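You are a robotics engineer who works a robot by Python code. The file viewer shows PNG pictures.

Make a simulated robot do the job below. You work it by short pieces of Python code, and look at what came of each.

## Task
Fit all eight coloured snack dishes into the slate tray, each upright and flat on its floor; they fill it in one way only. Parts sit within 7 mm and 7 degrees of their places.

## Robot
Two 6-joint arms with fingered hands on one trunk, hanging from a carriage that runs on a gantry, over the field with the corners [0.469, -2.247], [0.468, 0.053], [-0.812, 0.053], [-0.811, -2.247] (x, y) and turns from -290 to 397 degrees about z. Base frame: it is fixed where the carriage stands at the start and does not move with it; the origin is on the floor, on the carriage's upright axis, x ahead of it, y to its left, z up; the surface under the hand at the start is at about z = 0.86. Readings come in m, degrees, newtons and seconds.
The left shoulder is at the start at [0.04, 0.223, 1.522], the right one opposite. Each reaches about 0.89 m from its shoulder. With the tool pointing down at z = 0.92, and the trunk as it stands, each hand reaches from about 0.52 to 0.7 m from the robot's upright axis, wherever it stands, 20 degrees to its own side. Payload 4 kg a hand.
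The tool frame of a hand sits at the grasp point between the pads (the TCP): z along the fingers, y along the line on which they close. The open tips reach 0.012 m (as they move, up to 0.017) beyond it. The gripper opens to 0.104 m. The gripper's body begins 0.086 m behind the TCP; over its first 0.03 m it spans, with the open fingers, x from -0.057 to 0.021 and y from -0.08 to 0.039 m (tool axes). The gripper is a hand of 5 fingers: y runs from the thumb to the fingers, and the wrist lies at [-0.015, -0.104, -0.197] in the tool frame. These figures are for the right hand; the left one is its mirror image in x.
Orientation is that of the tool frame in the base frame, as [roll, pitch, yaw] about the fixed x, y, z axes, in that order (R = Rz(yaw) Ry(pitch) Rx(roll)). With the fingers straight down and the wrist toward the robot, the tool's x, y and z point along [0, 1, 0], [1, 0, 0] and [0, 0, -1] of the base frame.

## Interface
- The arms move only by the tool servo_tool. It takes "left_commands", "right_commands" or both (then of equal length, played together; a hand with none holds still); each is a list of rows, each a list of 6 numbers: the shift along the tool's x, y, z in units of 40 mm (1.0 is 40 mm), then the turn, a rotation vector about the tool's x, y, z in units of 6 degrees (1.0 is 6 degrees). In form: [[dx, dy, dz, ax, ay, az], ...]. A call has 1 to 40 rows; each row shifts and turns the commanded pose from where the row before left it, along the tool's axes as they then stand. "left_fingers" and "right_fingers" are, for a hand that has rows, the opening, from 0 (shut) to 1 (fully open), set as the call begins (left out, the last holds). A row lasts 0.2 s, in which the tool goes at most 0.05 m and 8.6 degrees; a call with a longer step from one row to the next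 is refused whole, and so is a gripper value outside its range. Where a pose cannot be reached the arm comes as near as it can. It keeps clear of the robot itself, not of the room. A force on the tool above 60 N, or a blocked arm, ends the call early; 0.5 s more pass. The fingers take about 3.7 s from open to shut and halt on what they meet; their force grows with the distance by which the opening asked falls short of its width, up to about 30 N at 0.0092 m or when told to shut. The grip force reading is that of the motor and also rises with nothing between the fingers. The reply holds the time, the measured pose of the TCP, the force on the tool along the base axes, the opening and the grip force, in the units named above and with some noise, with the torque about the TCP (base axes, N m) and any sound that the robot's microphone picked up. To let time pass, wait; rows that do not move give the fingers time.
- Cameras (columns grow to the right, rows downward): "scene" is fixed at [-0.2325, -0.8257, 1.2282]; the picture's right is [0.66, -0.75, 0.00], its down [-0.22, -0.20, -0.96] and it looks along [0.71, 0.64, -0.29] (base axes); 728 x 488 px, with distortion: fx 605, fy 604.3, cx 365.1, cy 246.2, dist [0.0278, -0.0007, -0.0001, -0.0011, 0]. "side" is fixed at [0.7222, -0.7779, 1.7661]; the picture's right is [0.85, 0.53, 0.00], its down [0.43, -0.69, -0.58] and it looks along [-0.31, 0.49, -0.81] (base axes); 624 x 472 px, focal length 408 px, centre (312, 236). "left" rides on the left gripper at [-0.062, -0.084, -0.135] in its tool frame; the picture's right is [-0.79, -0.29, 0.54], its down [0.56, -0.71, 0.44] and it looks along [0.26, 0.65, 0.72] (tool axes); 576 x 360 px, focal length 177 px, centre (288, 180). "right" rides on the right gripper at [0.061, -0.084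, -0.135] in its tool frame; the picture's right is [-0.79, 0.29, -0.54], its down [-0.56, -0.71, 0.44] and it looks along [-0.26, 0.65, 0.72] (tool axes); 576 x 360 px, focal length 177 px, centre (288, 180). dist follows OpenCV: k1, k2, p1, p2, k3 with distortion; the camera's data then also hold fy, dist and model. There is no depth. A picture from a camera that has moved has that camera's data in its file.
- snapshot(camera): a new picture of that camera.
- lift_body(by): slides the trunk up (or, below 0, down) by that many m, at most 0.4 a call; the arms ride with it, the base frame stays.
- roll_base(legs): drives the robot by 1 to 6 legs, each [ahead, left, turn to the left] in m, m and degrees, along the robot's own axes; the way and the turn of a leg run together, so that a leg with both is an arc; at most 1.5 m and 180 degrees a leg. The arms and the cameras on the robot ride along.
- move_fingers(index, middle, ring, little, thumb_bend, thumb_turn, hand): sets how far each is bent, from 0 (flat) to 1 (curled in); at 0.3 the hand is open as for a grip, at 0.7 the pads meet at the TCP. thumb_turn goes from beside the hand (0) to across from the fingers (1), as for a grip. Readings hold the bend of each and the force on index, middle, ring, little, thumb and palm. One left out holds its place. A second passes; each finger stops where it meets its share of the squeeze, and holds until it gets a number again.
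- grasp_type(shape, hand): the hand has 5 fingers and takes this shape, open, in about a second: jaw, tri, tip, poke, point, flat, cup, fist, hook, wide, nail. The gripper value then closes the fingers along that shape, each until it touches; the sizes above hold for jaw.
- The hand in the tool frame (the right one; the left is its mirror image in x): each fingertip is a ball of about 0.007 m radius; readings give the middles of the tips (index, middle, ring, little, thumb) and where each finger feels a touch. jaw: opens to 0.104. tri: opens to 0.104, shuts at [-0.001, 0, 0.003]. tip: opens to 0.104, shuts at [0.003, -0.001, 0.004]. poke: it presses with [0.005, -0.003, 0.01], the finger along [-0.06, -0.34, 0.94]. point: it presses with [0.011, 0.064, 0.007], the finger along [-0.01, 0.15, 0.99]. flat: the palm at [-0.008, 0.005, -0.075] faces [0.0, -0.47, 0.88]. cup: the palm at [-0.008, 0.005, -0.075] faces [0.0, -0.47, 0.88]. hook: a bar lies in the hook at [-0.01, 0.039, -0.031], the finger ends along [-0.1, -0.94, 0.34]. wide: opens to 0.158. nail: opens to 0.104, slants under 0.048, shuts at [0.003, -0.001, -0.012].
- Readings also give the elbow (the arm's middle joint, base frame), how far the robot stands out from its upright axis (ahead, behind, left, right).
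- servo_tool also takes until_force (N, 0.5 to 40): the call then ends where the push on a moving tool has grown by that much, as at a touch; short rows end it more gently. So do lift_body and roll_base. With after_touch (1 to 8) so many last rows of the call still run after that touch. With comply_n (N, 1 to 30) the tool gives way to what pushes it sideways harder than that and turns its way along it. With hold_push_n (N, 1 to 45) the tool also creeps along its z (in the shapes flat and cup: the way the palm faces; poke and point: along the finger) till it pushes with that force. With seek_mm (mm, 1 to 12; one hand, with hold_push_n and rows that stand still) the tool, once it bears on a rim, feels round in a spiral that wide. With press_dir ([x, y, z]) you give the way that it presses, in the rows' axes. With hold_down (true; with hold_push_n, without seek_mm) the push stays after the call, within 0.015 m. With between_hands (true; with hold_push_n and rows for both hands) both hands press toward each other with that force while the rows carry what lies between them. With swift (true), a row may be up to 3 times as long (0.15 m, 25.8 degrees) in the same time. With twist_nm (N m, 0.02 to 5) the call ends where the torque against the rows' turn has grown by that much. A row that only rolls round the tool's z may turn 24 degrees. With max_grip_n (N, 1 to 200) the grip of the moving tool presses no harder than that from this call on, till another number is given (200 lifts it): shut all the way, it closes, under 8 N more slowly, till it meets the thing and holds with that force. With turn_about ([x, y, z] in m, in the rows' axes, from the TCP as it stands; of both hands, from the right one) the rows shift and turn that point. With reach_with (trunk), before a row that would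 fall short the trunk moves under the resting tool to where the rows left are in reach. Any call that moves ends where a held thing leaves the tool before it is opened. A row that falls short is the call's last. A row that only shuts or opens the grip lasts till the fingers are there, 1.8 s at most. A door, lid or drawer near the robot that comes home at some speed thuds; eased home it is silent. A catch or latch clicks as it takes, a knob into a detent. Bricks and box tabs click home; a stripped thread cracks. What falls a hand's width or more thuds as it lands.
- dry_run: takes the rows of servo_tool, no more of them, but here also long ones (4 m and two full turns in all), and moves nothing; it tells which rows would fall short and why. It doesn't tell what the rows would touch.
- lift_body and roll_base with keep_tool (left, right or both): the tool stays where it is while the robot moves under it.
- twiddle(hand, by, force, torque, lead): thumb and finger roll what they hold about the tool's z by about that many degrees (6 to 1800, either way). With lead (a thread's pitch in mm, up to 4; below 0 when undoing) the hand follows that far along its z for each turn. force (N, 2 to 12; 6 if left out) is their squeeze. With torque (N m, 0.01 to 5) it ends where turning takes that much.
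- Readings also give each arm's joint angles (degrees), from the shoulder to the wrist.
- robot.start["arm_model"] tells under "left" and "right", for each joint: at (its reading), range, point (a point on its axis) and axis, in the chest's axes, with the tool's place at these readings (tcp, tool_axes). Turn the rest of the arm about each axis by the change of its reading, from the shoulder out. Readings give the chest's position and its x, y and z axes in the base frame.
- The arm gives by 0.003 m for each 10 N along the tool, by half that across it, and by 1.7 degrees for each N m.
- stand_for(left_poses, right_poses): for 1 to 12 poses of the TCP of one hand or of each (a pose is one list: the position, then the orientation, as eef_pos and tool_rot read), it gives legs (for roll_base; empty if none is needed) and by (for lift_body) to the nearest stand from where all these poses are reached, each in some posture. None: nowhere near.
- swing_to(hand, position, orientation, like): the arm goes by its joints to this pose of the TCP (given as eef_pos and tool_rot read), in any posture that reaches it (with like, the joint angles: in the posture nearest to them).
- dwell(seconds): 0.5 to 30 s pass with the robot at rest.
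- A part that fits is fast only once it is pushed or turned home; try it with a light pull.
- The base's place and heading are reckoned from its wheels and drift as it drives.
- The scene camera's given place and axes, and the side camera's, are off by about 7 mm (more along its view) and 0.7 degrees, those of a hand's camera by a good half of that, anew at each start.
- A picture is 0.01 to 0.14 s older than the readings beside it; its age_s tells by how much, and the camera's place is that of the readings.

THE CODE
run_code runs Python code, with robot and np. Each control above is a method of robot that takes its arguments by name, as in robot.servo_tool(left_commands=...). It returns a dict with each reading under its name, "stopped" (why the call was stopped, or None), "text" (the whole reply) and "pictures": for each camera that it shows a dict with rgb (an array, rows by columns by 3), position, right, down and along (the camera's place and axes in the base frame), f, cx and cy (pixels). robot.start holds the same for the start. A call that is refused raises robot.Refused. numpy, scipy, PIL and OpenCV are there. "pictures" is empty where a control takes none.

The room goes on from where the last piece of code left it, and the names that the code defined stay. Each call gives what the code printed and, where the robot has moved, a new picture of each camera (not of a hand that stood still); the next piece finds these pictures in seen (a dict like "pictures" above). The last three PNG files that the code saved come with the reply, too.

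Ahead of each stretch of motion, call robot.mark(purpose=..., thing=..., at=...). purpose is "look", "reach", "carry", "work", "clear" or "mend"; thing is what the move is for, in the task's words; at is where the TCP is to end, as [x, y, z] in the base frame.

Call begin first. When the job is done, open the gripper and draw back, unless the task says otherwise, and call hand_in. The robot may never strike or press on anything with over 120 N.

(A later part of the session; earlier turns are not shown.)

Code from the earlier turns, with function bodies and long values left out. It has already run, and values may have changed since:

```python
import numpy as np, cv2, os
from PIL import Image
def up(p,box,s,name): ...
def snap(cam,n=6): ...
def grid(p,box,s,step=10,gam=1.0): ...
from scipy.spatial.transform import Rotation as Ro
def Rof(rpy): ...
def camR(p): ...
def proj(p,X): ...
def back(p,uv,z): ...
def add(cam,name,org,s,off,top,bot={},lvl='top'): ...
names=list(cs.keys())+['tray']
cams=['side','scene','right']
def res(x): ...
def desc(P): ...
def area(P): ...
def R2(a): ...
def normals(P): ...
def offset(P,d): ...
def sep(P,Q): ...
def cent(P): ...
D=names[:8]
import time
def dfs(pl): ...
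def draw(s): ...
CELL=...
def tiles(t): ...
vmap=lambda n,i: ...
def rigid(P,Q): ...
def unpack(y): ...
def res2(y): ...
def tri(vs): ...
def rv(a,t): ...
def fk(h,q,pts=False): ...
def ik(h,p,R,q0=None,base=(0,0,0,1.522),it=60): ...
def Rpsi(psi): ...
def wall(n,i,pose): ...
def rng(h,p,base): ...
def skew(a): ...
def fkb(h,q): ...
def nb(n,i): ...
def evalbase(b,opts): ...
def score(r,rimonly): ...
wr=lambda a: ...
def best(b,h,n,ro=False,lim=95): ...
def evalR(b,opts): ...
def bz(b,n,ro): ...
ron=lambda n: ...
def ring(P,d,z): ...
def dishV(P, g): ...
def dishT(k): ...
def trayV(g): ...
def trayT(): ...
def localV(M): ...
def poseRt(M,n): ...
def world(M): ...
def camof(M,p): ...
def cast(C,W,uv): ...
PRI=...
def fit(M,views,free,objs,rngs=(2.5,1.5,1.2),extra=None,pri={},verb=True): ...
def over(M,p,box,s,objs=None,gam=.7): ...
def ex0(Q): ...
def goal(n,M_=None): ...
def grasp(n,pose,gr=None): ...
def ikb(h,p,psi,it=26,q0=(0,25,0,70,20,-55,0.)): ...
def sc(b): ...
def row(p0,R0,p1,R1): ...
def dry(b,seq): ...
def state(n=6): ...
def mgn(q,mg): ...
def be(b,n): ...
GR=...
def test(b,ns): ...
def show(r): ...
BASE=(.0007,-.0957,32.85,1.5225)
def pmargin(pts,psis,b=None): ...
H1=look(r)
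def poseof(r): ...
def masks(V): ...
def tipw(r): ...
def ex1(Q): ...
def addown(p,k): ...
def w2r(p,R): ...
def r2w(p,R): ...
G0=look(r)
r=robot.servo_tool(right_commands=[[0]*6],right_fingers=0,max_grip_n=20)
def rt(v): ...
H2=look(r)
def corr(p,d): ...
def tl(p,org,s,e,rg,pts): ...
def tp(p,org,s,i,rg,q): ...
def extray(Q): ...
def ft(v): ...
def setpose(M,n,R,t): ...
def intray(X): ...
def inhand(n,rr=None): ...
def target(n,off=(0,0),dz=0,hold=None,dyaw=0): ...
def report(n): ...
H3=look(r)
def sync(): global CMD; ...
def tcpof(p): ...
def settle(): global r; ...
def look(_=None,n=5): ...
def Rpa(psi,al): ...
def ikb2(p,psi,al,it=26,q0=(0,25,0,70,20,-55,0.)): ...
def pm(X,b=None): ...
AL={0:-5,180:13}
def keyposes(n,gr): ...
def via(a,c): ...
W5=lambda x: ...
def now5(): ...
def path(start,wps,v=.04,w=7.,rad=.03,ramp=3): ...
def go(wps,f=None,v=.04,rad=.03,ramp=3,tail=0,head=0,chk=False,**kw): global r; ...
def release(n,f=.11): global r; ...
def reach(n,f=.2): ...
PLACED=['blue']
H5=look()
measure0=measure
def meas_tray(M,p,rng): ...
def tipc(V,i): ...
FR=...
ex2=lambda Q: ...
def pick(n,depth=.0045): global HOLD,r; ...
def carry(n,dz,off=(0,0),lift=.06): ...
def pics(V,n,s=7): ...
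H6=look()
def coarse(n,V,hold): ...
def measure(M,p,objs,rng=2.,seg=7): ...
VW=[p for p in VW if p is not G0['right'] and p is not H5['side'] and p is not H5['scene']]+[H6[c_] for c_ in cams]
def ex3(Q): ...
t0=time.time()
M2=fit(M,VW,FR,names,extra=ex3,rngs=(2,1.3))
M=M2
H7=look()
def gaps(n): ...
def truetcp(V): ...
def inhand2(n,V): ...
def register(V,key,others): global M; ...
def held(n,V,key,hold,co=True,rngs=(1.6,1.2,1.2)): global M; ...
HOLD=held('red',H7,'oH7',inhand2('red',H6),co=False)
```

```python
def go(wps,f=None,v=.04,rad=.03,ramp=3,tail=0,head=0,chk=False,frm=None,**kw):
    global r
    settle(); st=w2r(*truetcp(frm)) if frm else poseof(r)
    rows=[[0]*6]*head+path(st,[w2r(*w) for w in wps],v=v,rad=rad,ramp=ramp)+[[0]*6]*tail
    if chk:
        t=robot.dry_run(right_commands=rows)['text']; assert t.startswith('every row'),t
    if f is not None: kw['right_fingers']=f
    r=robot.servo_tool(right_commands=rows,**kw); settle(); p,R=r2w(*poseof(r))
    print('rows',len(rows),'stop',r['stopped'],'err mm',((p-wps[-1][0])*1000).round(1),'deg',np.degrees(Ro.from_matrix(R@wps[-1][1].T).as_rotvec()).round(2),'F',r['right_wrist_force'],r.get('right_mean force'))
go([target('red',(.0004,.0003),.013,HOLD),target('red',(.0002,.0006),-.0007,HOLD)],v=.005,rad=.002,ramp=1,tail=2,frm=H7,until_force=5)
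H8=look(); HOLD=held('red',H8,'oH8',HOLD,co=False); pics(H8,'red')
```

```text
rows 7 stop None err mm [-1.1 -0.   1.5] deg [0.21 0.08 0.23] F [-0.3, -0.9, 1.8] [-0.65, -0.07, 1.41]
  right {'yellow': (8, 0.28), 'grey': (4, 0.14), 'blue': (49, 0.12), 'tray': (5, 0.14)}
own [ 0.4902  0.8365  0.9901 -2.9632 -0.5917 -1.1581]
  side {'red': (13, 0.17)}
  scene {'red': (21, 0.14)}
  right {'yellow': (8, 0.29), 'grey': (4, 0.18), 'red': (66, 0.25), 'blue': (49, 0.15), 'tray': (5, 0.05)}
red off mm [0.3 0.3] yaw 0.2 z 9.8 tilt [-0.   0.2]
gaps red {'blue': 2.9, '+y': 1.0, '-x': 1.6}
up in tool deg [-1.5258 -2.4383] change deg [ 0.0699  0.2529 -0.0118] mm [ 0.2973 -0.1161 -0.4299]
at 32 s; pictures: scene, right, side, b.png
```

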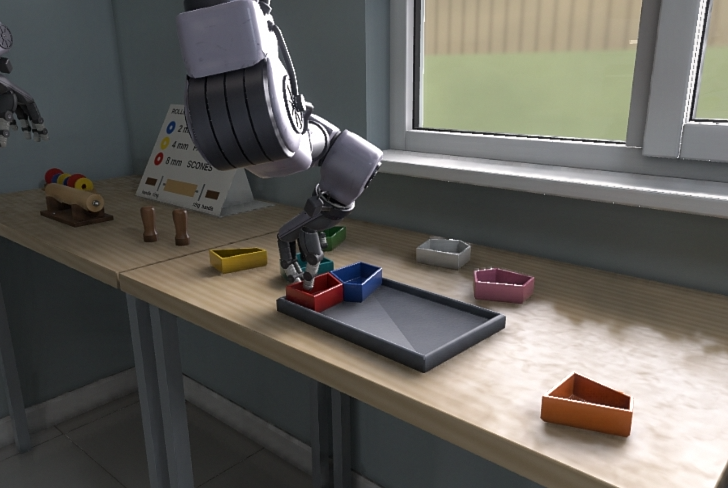

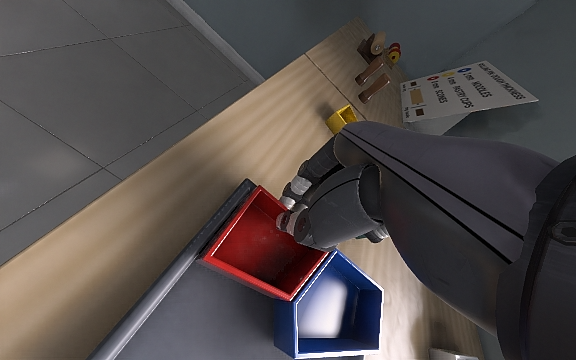

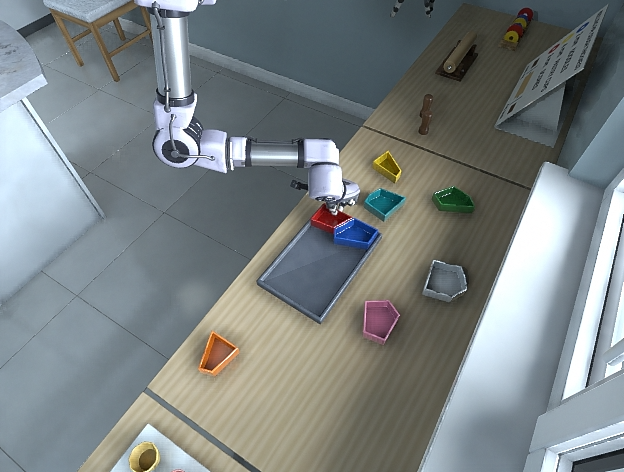

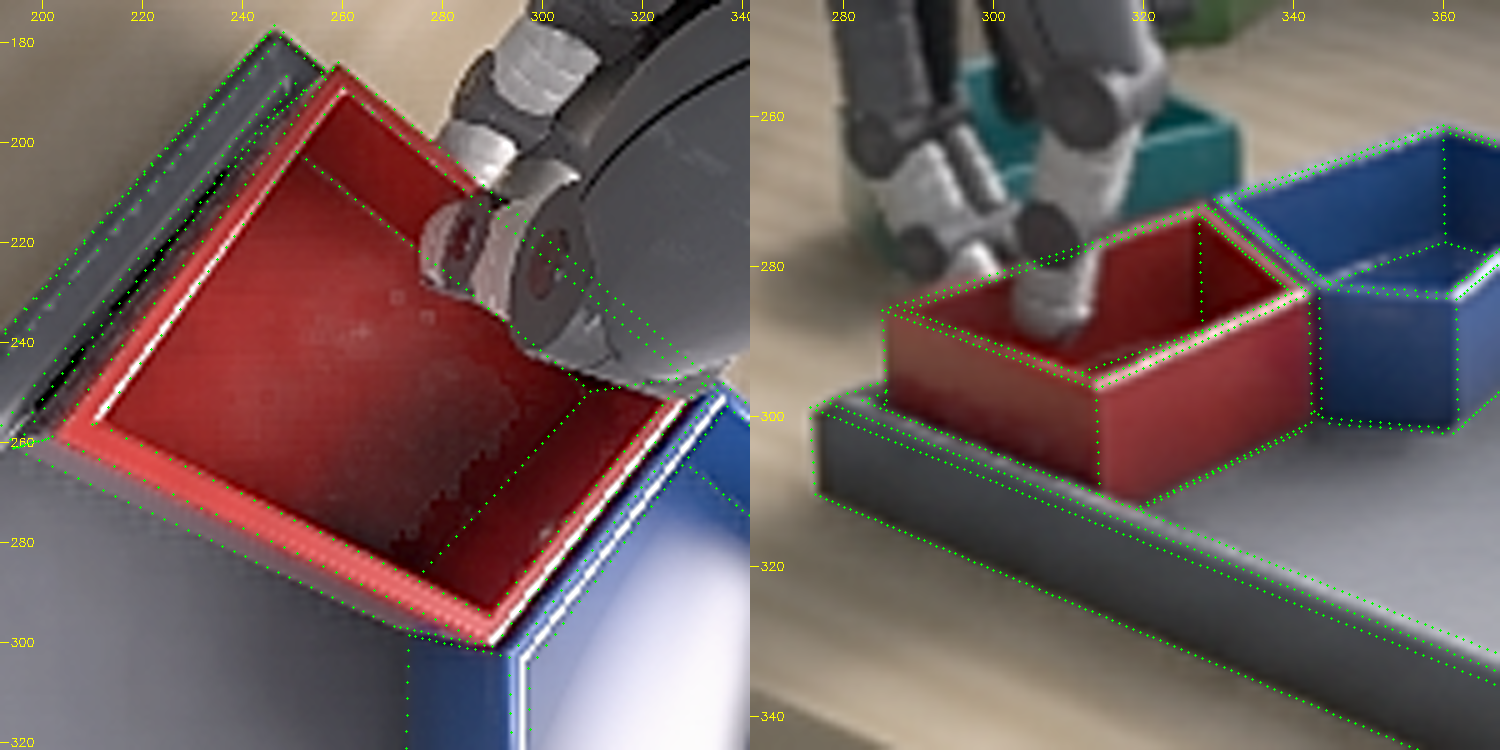

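```python
PY={0:6,180:4}; AL[0]=-3
def reach(n,f=.2):
    a=grasp(n,M[n]); ztop=M['zt'][0]+M['dg'][0]; robot.mark(purpose='reach',thing=n+' snack dish',at=[*map(float,a[0]),float(ztop-.005)])
    s=now5(); e=np.r_[a[0],ztop+.028,a[1]+PY[GR[n][1]],AL[GR[n][1]]]; m=via(s+[0,0,.01,0,0],e+[0,0,.01,0,0]); m[2]=.945
    go([W5(m),W5(e)],f=f,rad=.15,chk=True)
def pick(n,V,depth=.0045):
    global r,HOLD
    a=grasp(n,M[n]); ztop=M['zt'][0]+M['dg'][0]; R=Rpa(a[1]+PY[GR[n][1]],AL[GR[n][1]])
    p=np.r_[a[0],ztop-depth-.003]-R@np.array([-.001,-.0005,.003])
    go([(p+[0,0,.018],R),(p,R)],f=.15,v=.02,ramp=2,frm=V)
    r=robot.servo_tool(right_commands=[[0]*6],right_fingers=0,max_grip_n=200); settle()
    print('grip',r['right_gripper_force'],r['right_finger forces'],r.get('right_touch'),r.get('right_mean force'),'err',(r2w(*poseof(r))[0]-p)*1000)
    HOLD=inhand(n); assert r['right_finger forces'][4]>10
def seated(n):
    PLACED.append(n); M[n][3:]=[M['tg'][6],0,0]
def atpick(n,key):
    global M
    V=look(); register(V,key,names); old=M[n].copy(); last=PLACED[-1]
    for c_ in('scene','side'): V[c_]['skip']=[m for m in names if m not in(n,last)]
    M=fit(M,[V[c_] for c_ in cams],{n:[0,1,2],last:[0,1,2],key:None},names,rngs=(2,1.3)); print('moved',(M[n]-old)[:3]*1000); report(last); gaps(last)
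    Image.fromarray(over(M,V['right'],(0,0,450,360),3)).save('b.png'); return V
release('red'); seated('red'); reach('orange'); H9=atpick('orange','oH9')
```

```text
open 0.0136 [0.0, 0.0, 0.1, 0.1, 0.0, 0.0] [0.5, 0.1, 0.3]
rows 3 stop None err mm [0.2 0.8 1.3] deg [-0.26 -0.05  0.13] F [0.4, 0.5, -0.7] None
via [ 0.4144 -0.3578  0.934  94.7383 -2.777 ] [33. 34. 34. 35. 32. 29. 26. 22. 19. 17. 15. 15. 16.]
rows 15 stop None err mm [-2.   0.8 -1.1] deg [ 0.27 -0.27 -0.04] F [0.1, -0.4, 0.1] None
  right {'yellow': (11, 0.18), 'teal': (9, 0.06), 'green': (2, 0.12), 'red': (20, 0.15), 'orange': (58, 0.14), 'blue': (10, 0.21), 'tray': (10, 0.13)}
own [-1.1818 -1.1066 -0.353  -0.9794 -0.1784  0.7771]
  side {'red': (20, 0.16), 'orange': (14, 0.2)}
  scene {'red': (32, 0.14), 'orange': (60, 0.06)}
  right {'yellow': (11, 0.18), 'teal': (9, 0.07), 'green': (2, 0.14), 'red': (21, 0.09), 'orange': (58, 0.12), 'blue': (12, 0.19), 'tray': (10, 0.12)}
moved [ 0.0627 -0.0281 -2.1161]
red off mm [0.7 0.2] yaw 0.5 z 9.7 tilt [0. 0.]
gaps red {'blue': 2.4, '+y': 0.8, '-x': 1.8}
at 38 s; pictures: scene, right, side, b.png
```

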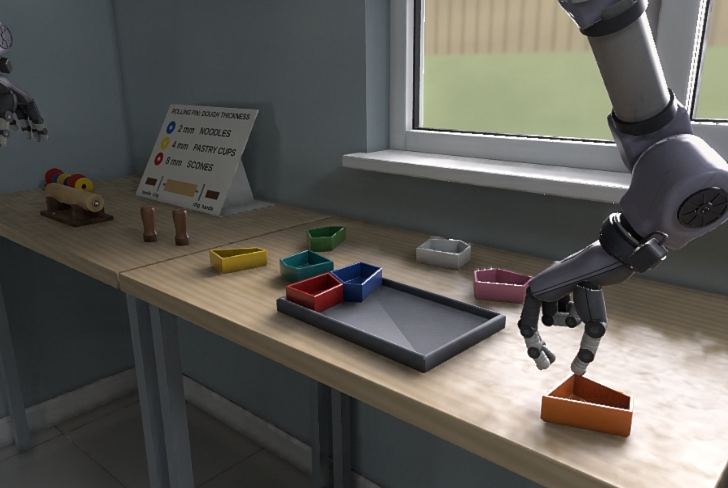

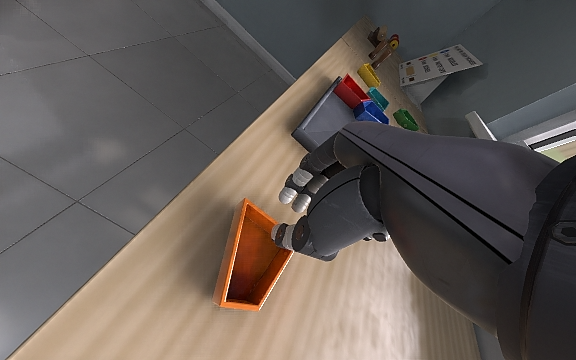

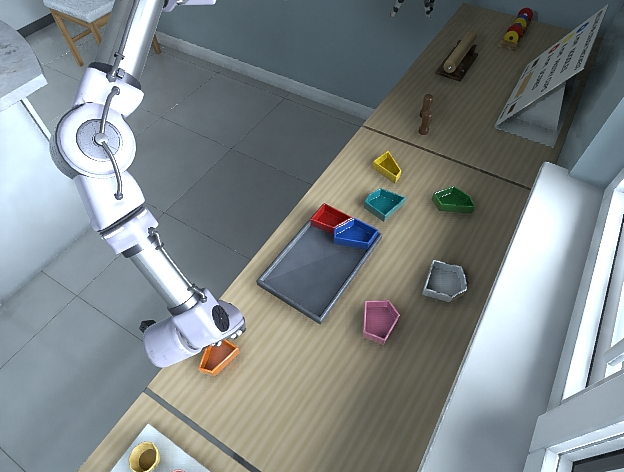

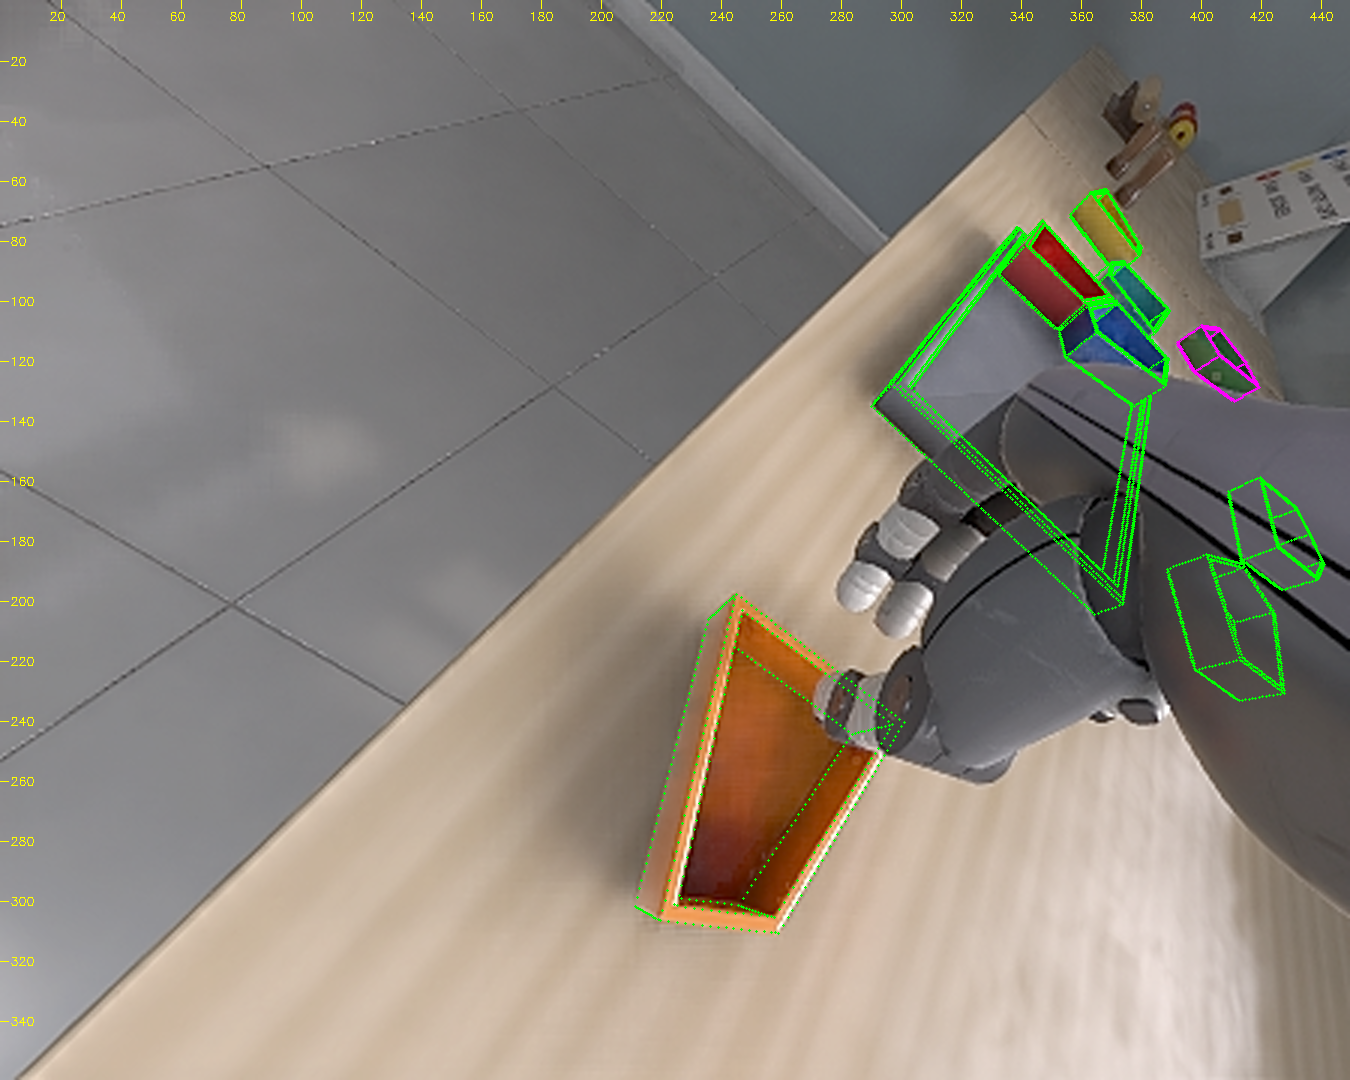

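```python
pick('orange',H9); carry('orange',.019,off=(-.004,-.011),lift=.055)
H10=look(); HOLD=held('orange',H10,'oH10',HOLD); pics(H10,'orange')
```

```text
rows 4 stop None err mm [ 0.3 -0.4 -0.9] deg [0.02 0.2  0.09] F [-0.6, 0.7, 0.0] None
grip 29.8 [10.9, 10.3, 0.1, 0.0, 21.1, 0.0] [[0.0075, 0.0028, 0.004], [-0.0091, 0.0007, 0.0041], None, None, [-0.0002, -0.0018, 0.0017]] [0.0, 0.34, 0.35] err [ 0.346  -0.6537 -0.9577]
via [ 0.5038 -0.4142  0.9416 78.899  -3.027 ] [16. 17. 19. 22. 26. 28. 30. 21. 16. 17. 22. 28. 34.]
rows 21 stop None err mm [ 0.6 -1.3  1.9] deg [ 0.14 -0.36 -0.26] F [0.1, 0.1, -1.1] None
  right {'teal': (62, 0.25), 'green': (4, 0.15), 'grey': (36, 0.05), 'red': (63, 0.22), 'blue': (80, 0.16), 'tray': (24, 0.2)}
own [-0.6087 -0.9317  0.7856 -2.4254  0.4177 -0.0236]
coarse [  3.7 -17.1   2.2  -0.8   0.2   1. ]
  side {'orange': (4, 0.12)}
  scene {'orange': (9, 0.3)}
  right {'teal': (60, 0.26), 'green': (3, 0.15), 'grey': (37, 0.05), 'red': (49, 0.19), 'orange': (40, 0.12), 'blue': (79, 0.16), 'tray': (24, 0.21)}
orange off mm [ -4.8 -15. ] yaw -2.4 z 33.2 tilt [-12.7   2.4]
gaps orange {'+x': 4.5}
up in tool deg [12.8173  0.3526] change deg [  3.1037 -12.5624   2.6672] mm [-3.2729 -2.6072 -3.2985]
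at 45 s; pictures: scene, right, side, b.png
```

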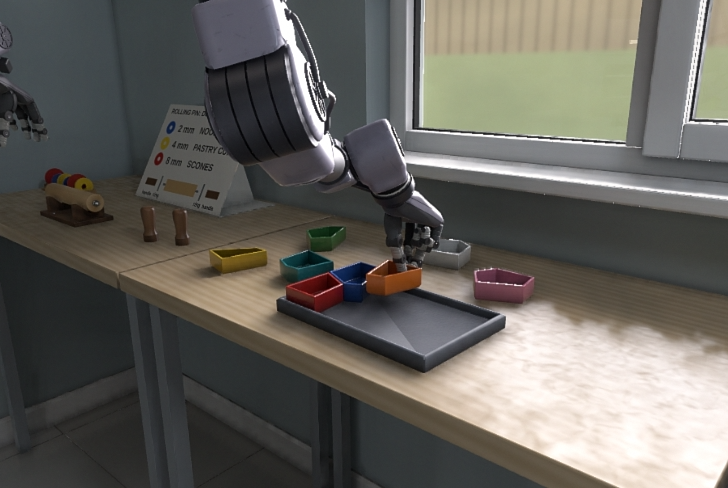

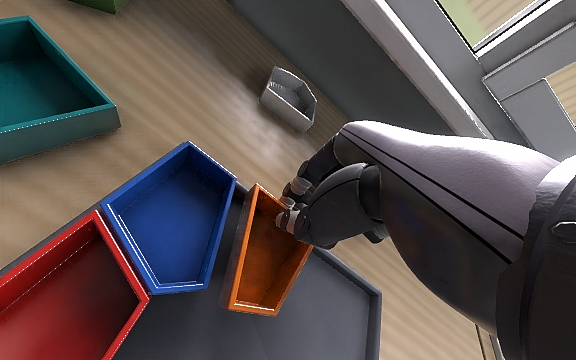

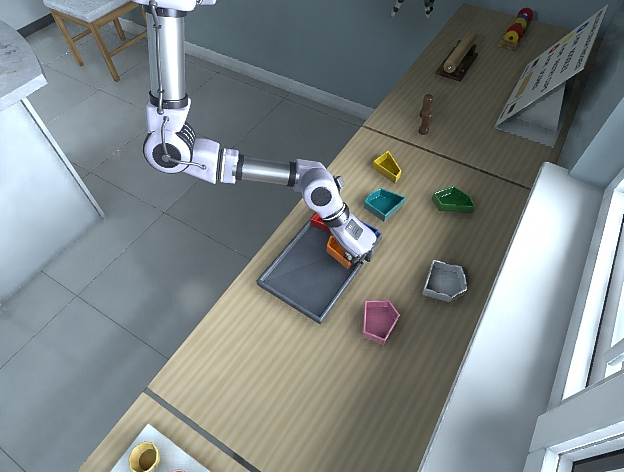

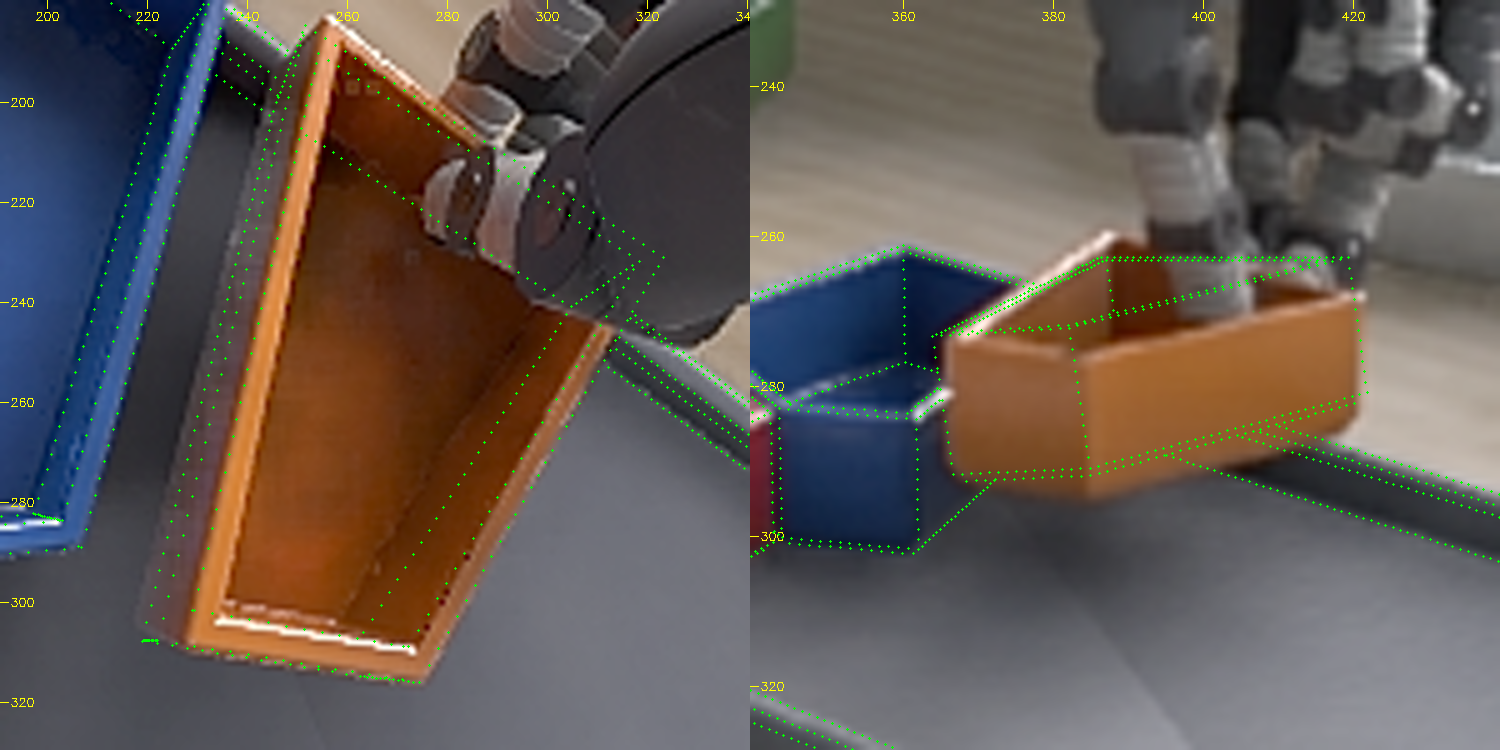

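```python
from scipy.ndimage import gaussian_filter
from scipy.optimize import minimize
def coarse(n,V,hold):
    p,R=r2w(*poseof(V['r'])); L=localV(M)[n][:3*len(CELL[n])]; g=np.array([0,0,.003])
    def H(v):
        Rr=Ro.from_rotvec(np.radians(v[:3])).as_matrix(); return Rr@hold[0],g+Rr@(hold[1]-g)+v[3:]/1000
    def hull(v,C,sh,o):
        Rh,th=H(v); X=(L@Rh.T+th)@R.T+p; im=np.zeros((sh[0]*2,sh[1]*2),np.uint8)
        cv2.fillConvexPoly(im,cv2.convexHull(np.round(((proj(C,X)-o)*2-.5)*16).astype(np.int32)),255,8,4); return cv2.resize(im,sh[::-1],interpolation=cv2.INTER_AREA)
    v=np.zeros(6)
    for it in range(2):
        data=[]
        for c_ in cams:
            C=camof(M,V[c_]); u=proj(C,p+R@hold[1])[0].astype(int); k={'right':100,'scene':50,'side':35}[c_]; o=np.array([max(0,u[0]-k),max(0,u[1]-k)]); sl=np.s_[o[1]:u[1]+k,o[0]:u[0]+k]
            lab=cv2.cvtColor(V[c_]['rgb'][sl],cv2.COLOR_RGB2Lab)//[8,4,4]; ok=V[c_]['mask'][sl]==0; m=hull(v,C,ok.shape,o); e={'right':9,'scene':5,'side':3}[c_]; K=np.ones((e,e),np.uint8)
            ix=np.ravel_multi_index(lab.transpose(2,0,1),(32,64,64)); hs=[]
            for sel in((cv2.erode(m,K)>128)&ok,(cv2.dilate(m,K)<128)&(cv2.dilate(m,K,iterations=5)>128)&ok):
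                hs.append(gaussian_filter(np.bincount(ix[sel],minlength=32*64*64).reshape(32,64,64)/max(1,sel.sum()),(1.2,.7,.7)).ravel()[ix])
            data.append((C,ok*(hs[0]-hs[1])/(hs[0]+hs[1]+1e-5),o,1 if c_=='right' else 2))
        cost=lambda v:-sum(w*(hull(v,C,s_.shape,o)*s_).sum()/255 for C,s_,o,w in data)+15*(v[3:]**2).sum()+.5*v[0]**2+2*v[1]**2+.5*v[2]**2
        st=min((v+[a_,0,b_,0,0,0.] for a_ in range(-9,10,3) for b_ in range(-9,10,3)),key=cost)
        v=minimize(cost,st,method='Nelder-Mead',options=dict(initial_simplex=np.vstack([st,st+np.diag([2,2,2,1,1,1])]),xatol=.1,fatol=1,maxfev=400)).x; print('coarse',v.round(1))
    return H(v)
def nomhold(n,depth=.0055):
    a=grasp(n,M[n+'0']); R=Rpa(a[1]+PY[GR[n][1]],AL[GR[n][1]]); p=np.r_[a[0],M['zt'][0]+M['dg'][0]-depth-.003]-R@np.array([-.001,-.0005,.003]); Rd,t=poseRt(M,n+'0'); return R.T@Rd,R.T@(t-p)
HOLD=held('orange',H10,'oH10',nomhold('orange')); pics(H10,'orange')
Image.fromarray(over(M,H10['right'],(0,60,400,360),4)).save('a.png')
```

```text
right {'teal': (62, 0.25), 'green': (4, 0.15), 'grey': (36, 0.05), 'red': (63, 0.22), 'blue': (80, 0.16), 'tray': (24, 0.2)}
own [-0.6087 -0.9317  0.7856 -2.4254  0.4177 -0.0236]
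coarse [ 1.4 -3.9  1.7 -0.6  0.2 -0.7]
coarse [ 1.4 -3.9  1.7 -0.6  0.2 -0.7]
  side {'orange': (6, 0.26)}
  scene {'orange': (22, 0.3)}
  right {'teal': (60, 0.26), 'green': (3, 0.14), 'grey': (37, 0.05), 'red': (49, 0.19), 'orange': (77, 0.15), 'blue': (79, 0.16), 'tray': (24, 0.21)}
orange off mm [ -3.7 -11.6] yaw -1.6 z 31.1 tilt [-1.1  1. ]
gaps orange {'blue': 11.0, '+x': 3.8}
up in tool deg [ 1.2594 -1.6627] change deg [ 1.3215 -1.2017  1.441 ] mm [ 0.2456 -0.4194 -1.1727]
at 45 s; pictures: b.png, a.png
```

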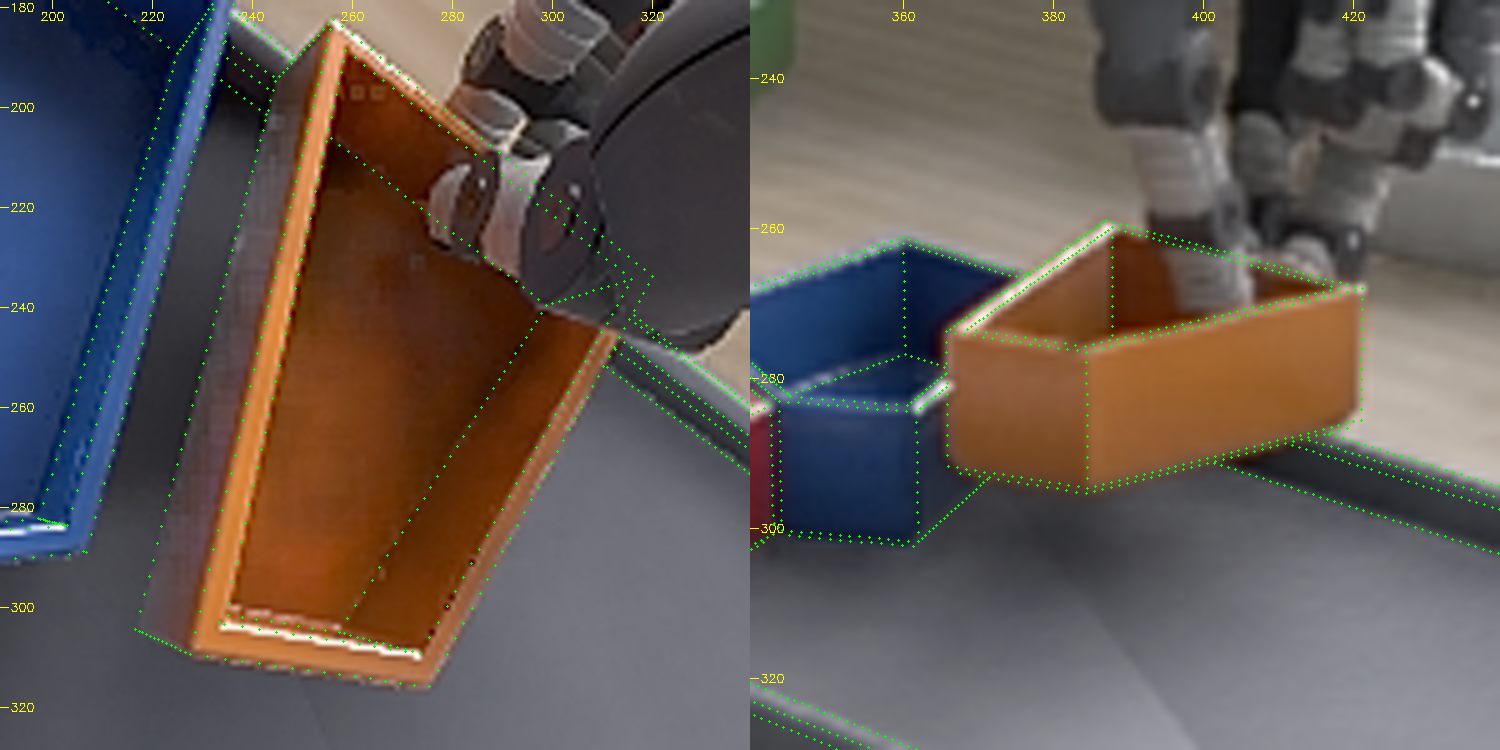

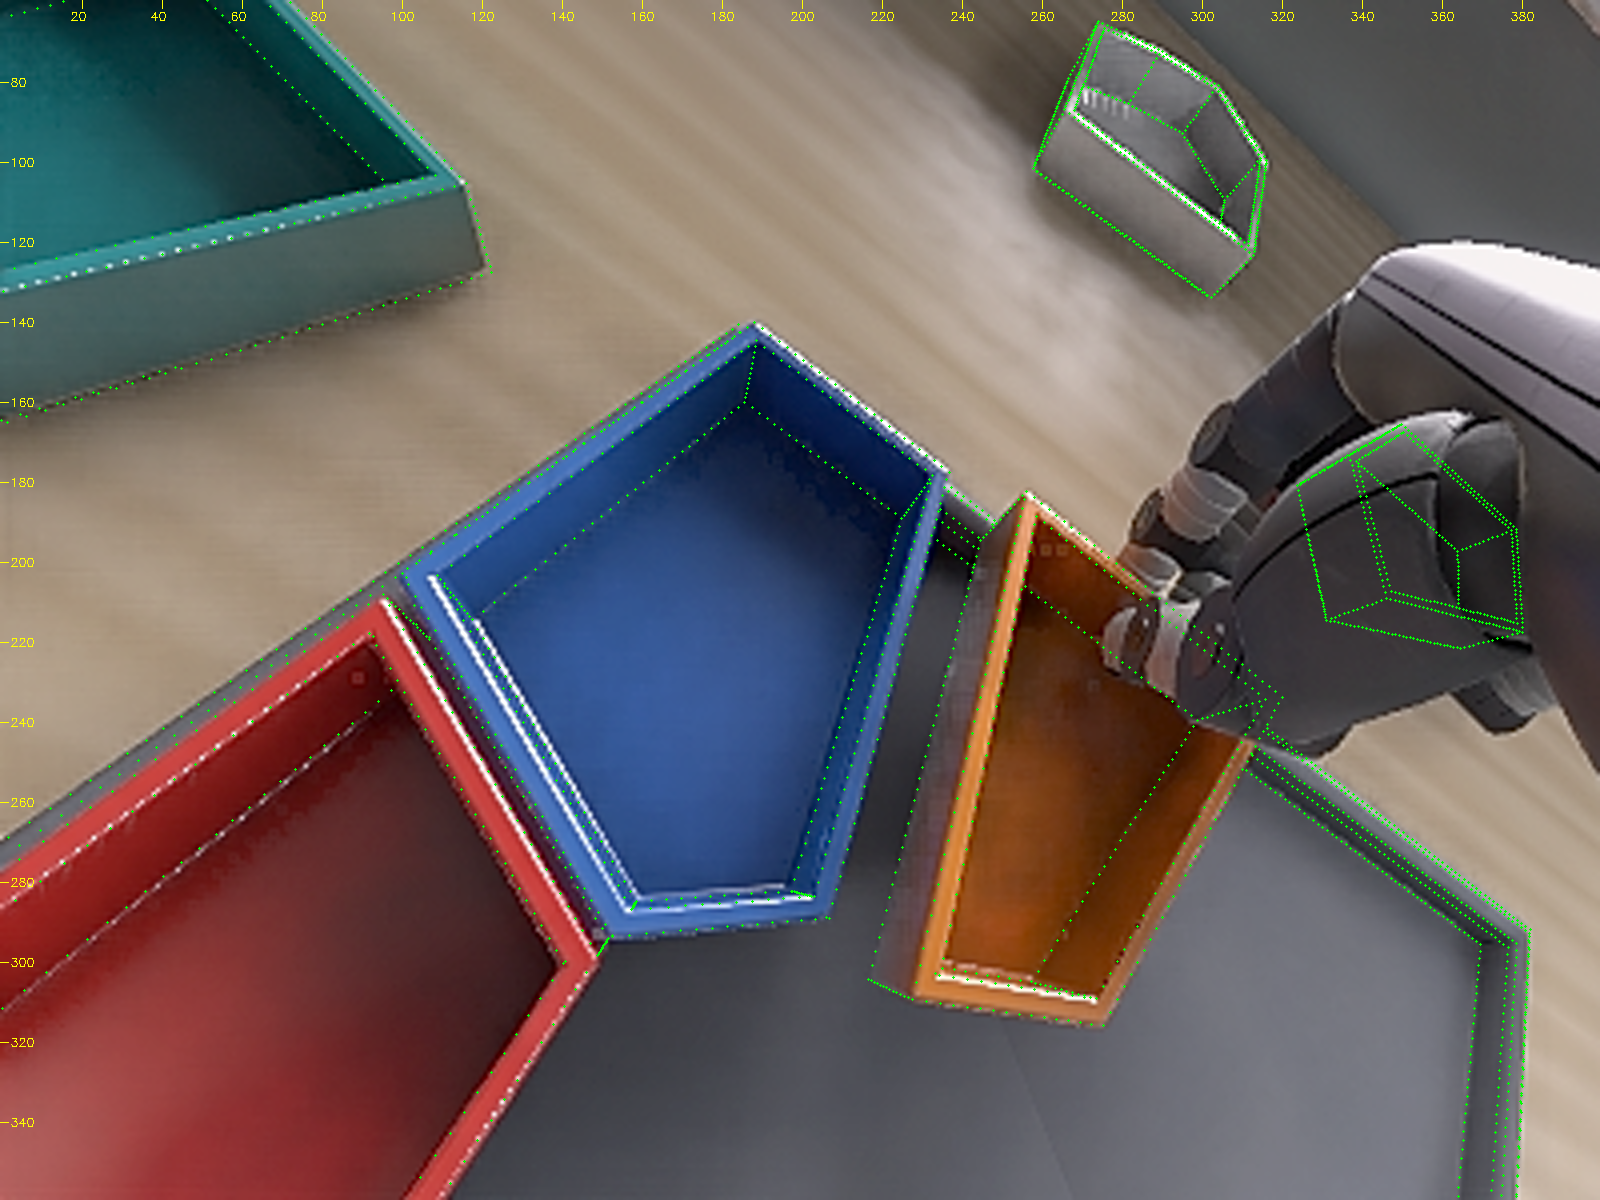

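```python
go([target('orange',(-.002,-.003),.007,HOLD),target('orange',(.0008,.0017),.002,HOLD),target('orange',(.0008,.0017),-.0007,HOLD)],v=.006,rad=.003,ramp=1,tail=2,frm=H10,until_force=5)
H11=look(); HOLD=held('orange',H11,'oH11',HOLD,co=False); pics(H11,'orange')
```

```text
rows 8 stop stopped in row 8 (right hand): the force on the tool changed by as much as was asked; the commanded pose now lies on the row's line, as far along as the tool got err mm [ 1.8  0.1 -0.1] deg [-0.18  0.    0.08] F [-1.3, -0.2, 1.3] [-3.17, -0.77, 3.72]
  right {'teal': (63, 0.32), 'green': (2, 0.08), 'grey': (38, 0.08), 'red': (53, 0.29), 'blue': (84, 0.14), 'tray': (20, 0.27)}
own [ 1.122   0.0101 -0.5347 -2.1325  2.1687  0.9114]
  side {'orange': (8, 0.09)}
  scene {'orange': (16, 0.14)}
  right {'teal': (62, 0.33), 'green': (2, 0.13), 'grey': (39, 0.07), 'red': (46, 0.28), 'orange': (67, 0.11), 'blue': (86, 0.14), 'tray': (20, 0.26)}
orange off mm [1.7 0.4] yaw -0.2 z 9.9 tilt [0.1 1.3]
gaps orange {'blue': 2.7, '+x': -0.6}
up in tool deg [ 0.8311 -0.3847] change deg [1.2747 0.4317 0.1897] mm [-0.0216 -0.8427  0.1171]
at 47 s; pictures: scene, right, side, b.png
```

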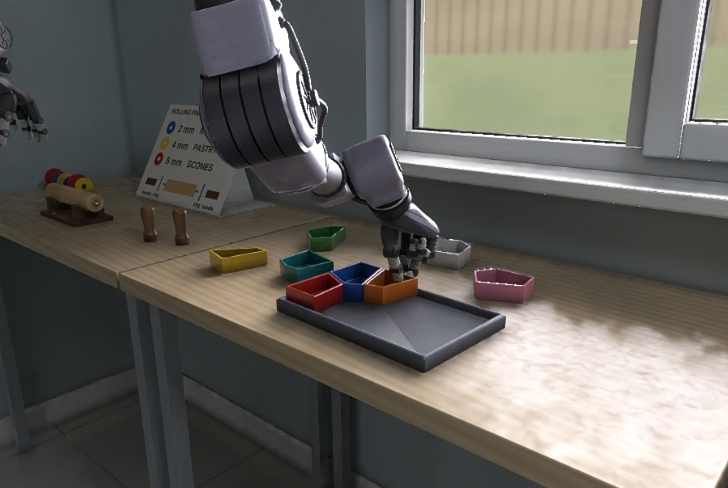

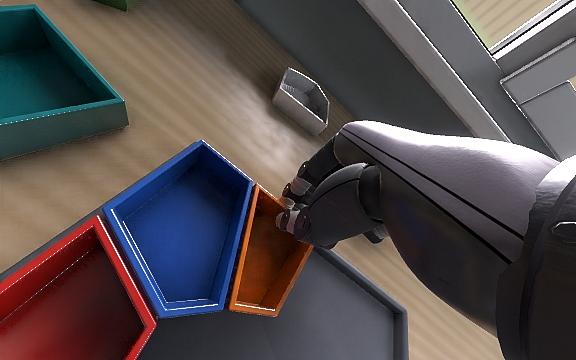

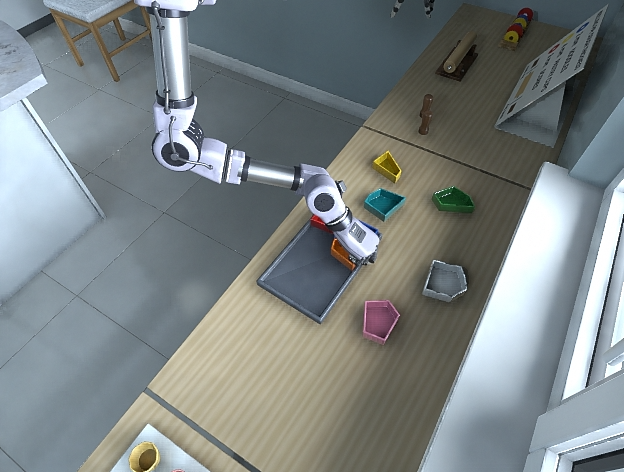

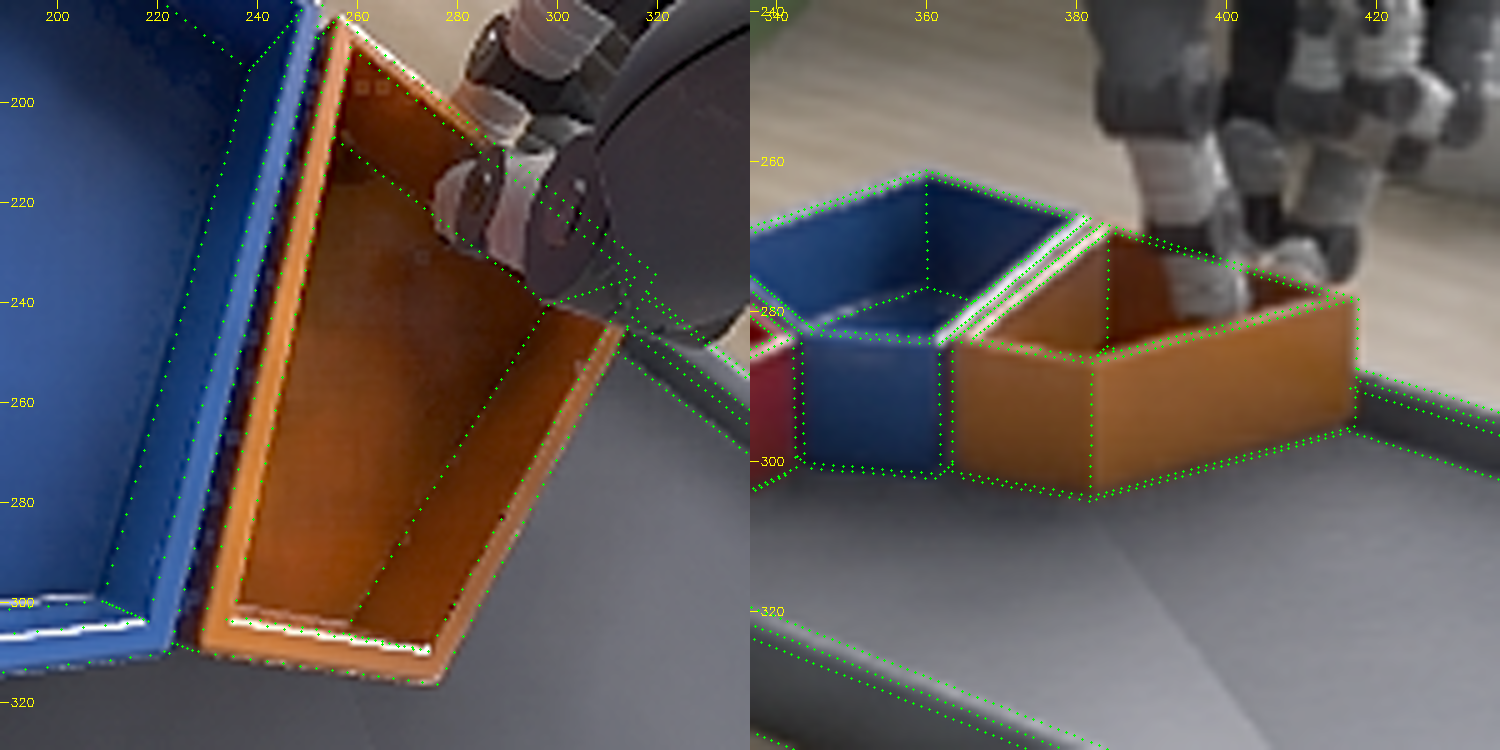

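```python
release('orange'); seated('orange'); reach('grey'); H12=atpick('grey','oH12'); print(r['right_joint angles'])
p,R=poseof(r); print(robot.dry_run(right_commands=path((p,R),[(p-[0,0,.035],R)],v=.01))['text'])
```

```text
open 0.0127 [0.1, 0.1, 0.1, 0.0, 0.1, 0.0] [-0.4, -0.7, 0.0]
rows 3 stop None err mm [-0.8 -1.2  1.2] deg [-0.13 -0.12 -0.06] F [0.6, -0.3, -0.2] None
via [ 0.6082 -0.2107  0.9331  8.0101  5.713 ] [28. 28. 28. 28. 28. 28. 28. 26. 24. 22. 20. 18. 16.]
rows 8 stop None err mm [1.7 1.3 1.1] deg [-0.08  0.35 -0.18] F [-0.5, 0.0, -1.2] None
  right {'green': (30, 0.26), 'grey': (47, 0.18), 'pink': (11, 0.68)}
own [-0.0279  0.271  -0.2626 -0.2413 -0.9899 -0.7383]
  side {'grey': (18, 0.36), 'orange': (26, 0.13)}
  scene {'grey': (18, 0.1), 'orange': (28, 0.15)}
  right {'green': (31, 0.23), 'grey': (44, 0.17), 'pink': (11, 0.14)}
moved [ 0.694   0.2768 -4.3236]
orange off mm [2.  0.6] yaw 0.3 z 9.7 tilt [0. 0.]
gaps orange {'blue': 2.6, '+x': -0.8}
[7.7, 14.7, 0.0, 61.2, -12.4, -23.6, 35.3]
every row is in reach
right fingertips at the last pose, as now bent (base frame): [[0.708, -0.175, 0.885], [0.713, -0.192, 0.886], [0.678, -0.215, 0.938], [0.677, -0.231, 0.944], [0.676, -0.189, 0.879]]
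at 51 s; pictures: scene, right, side, b.png
```

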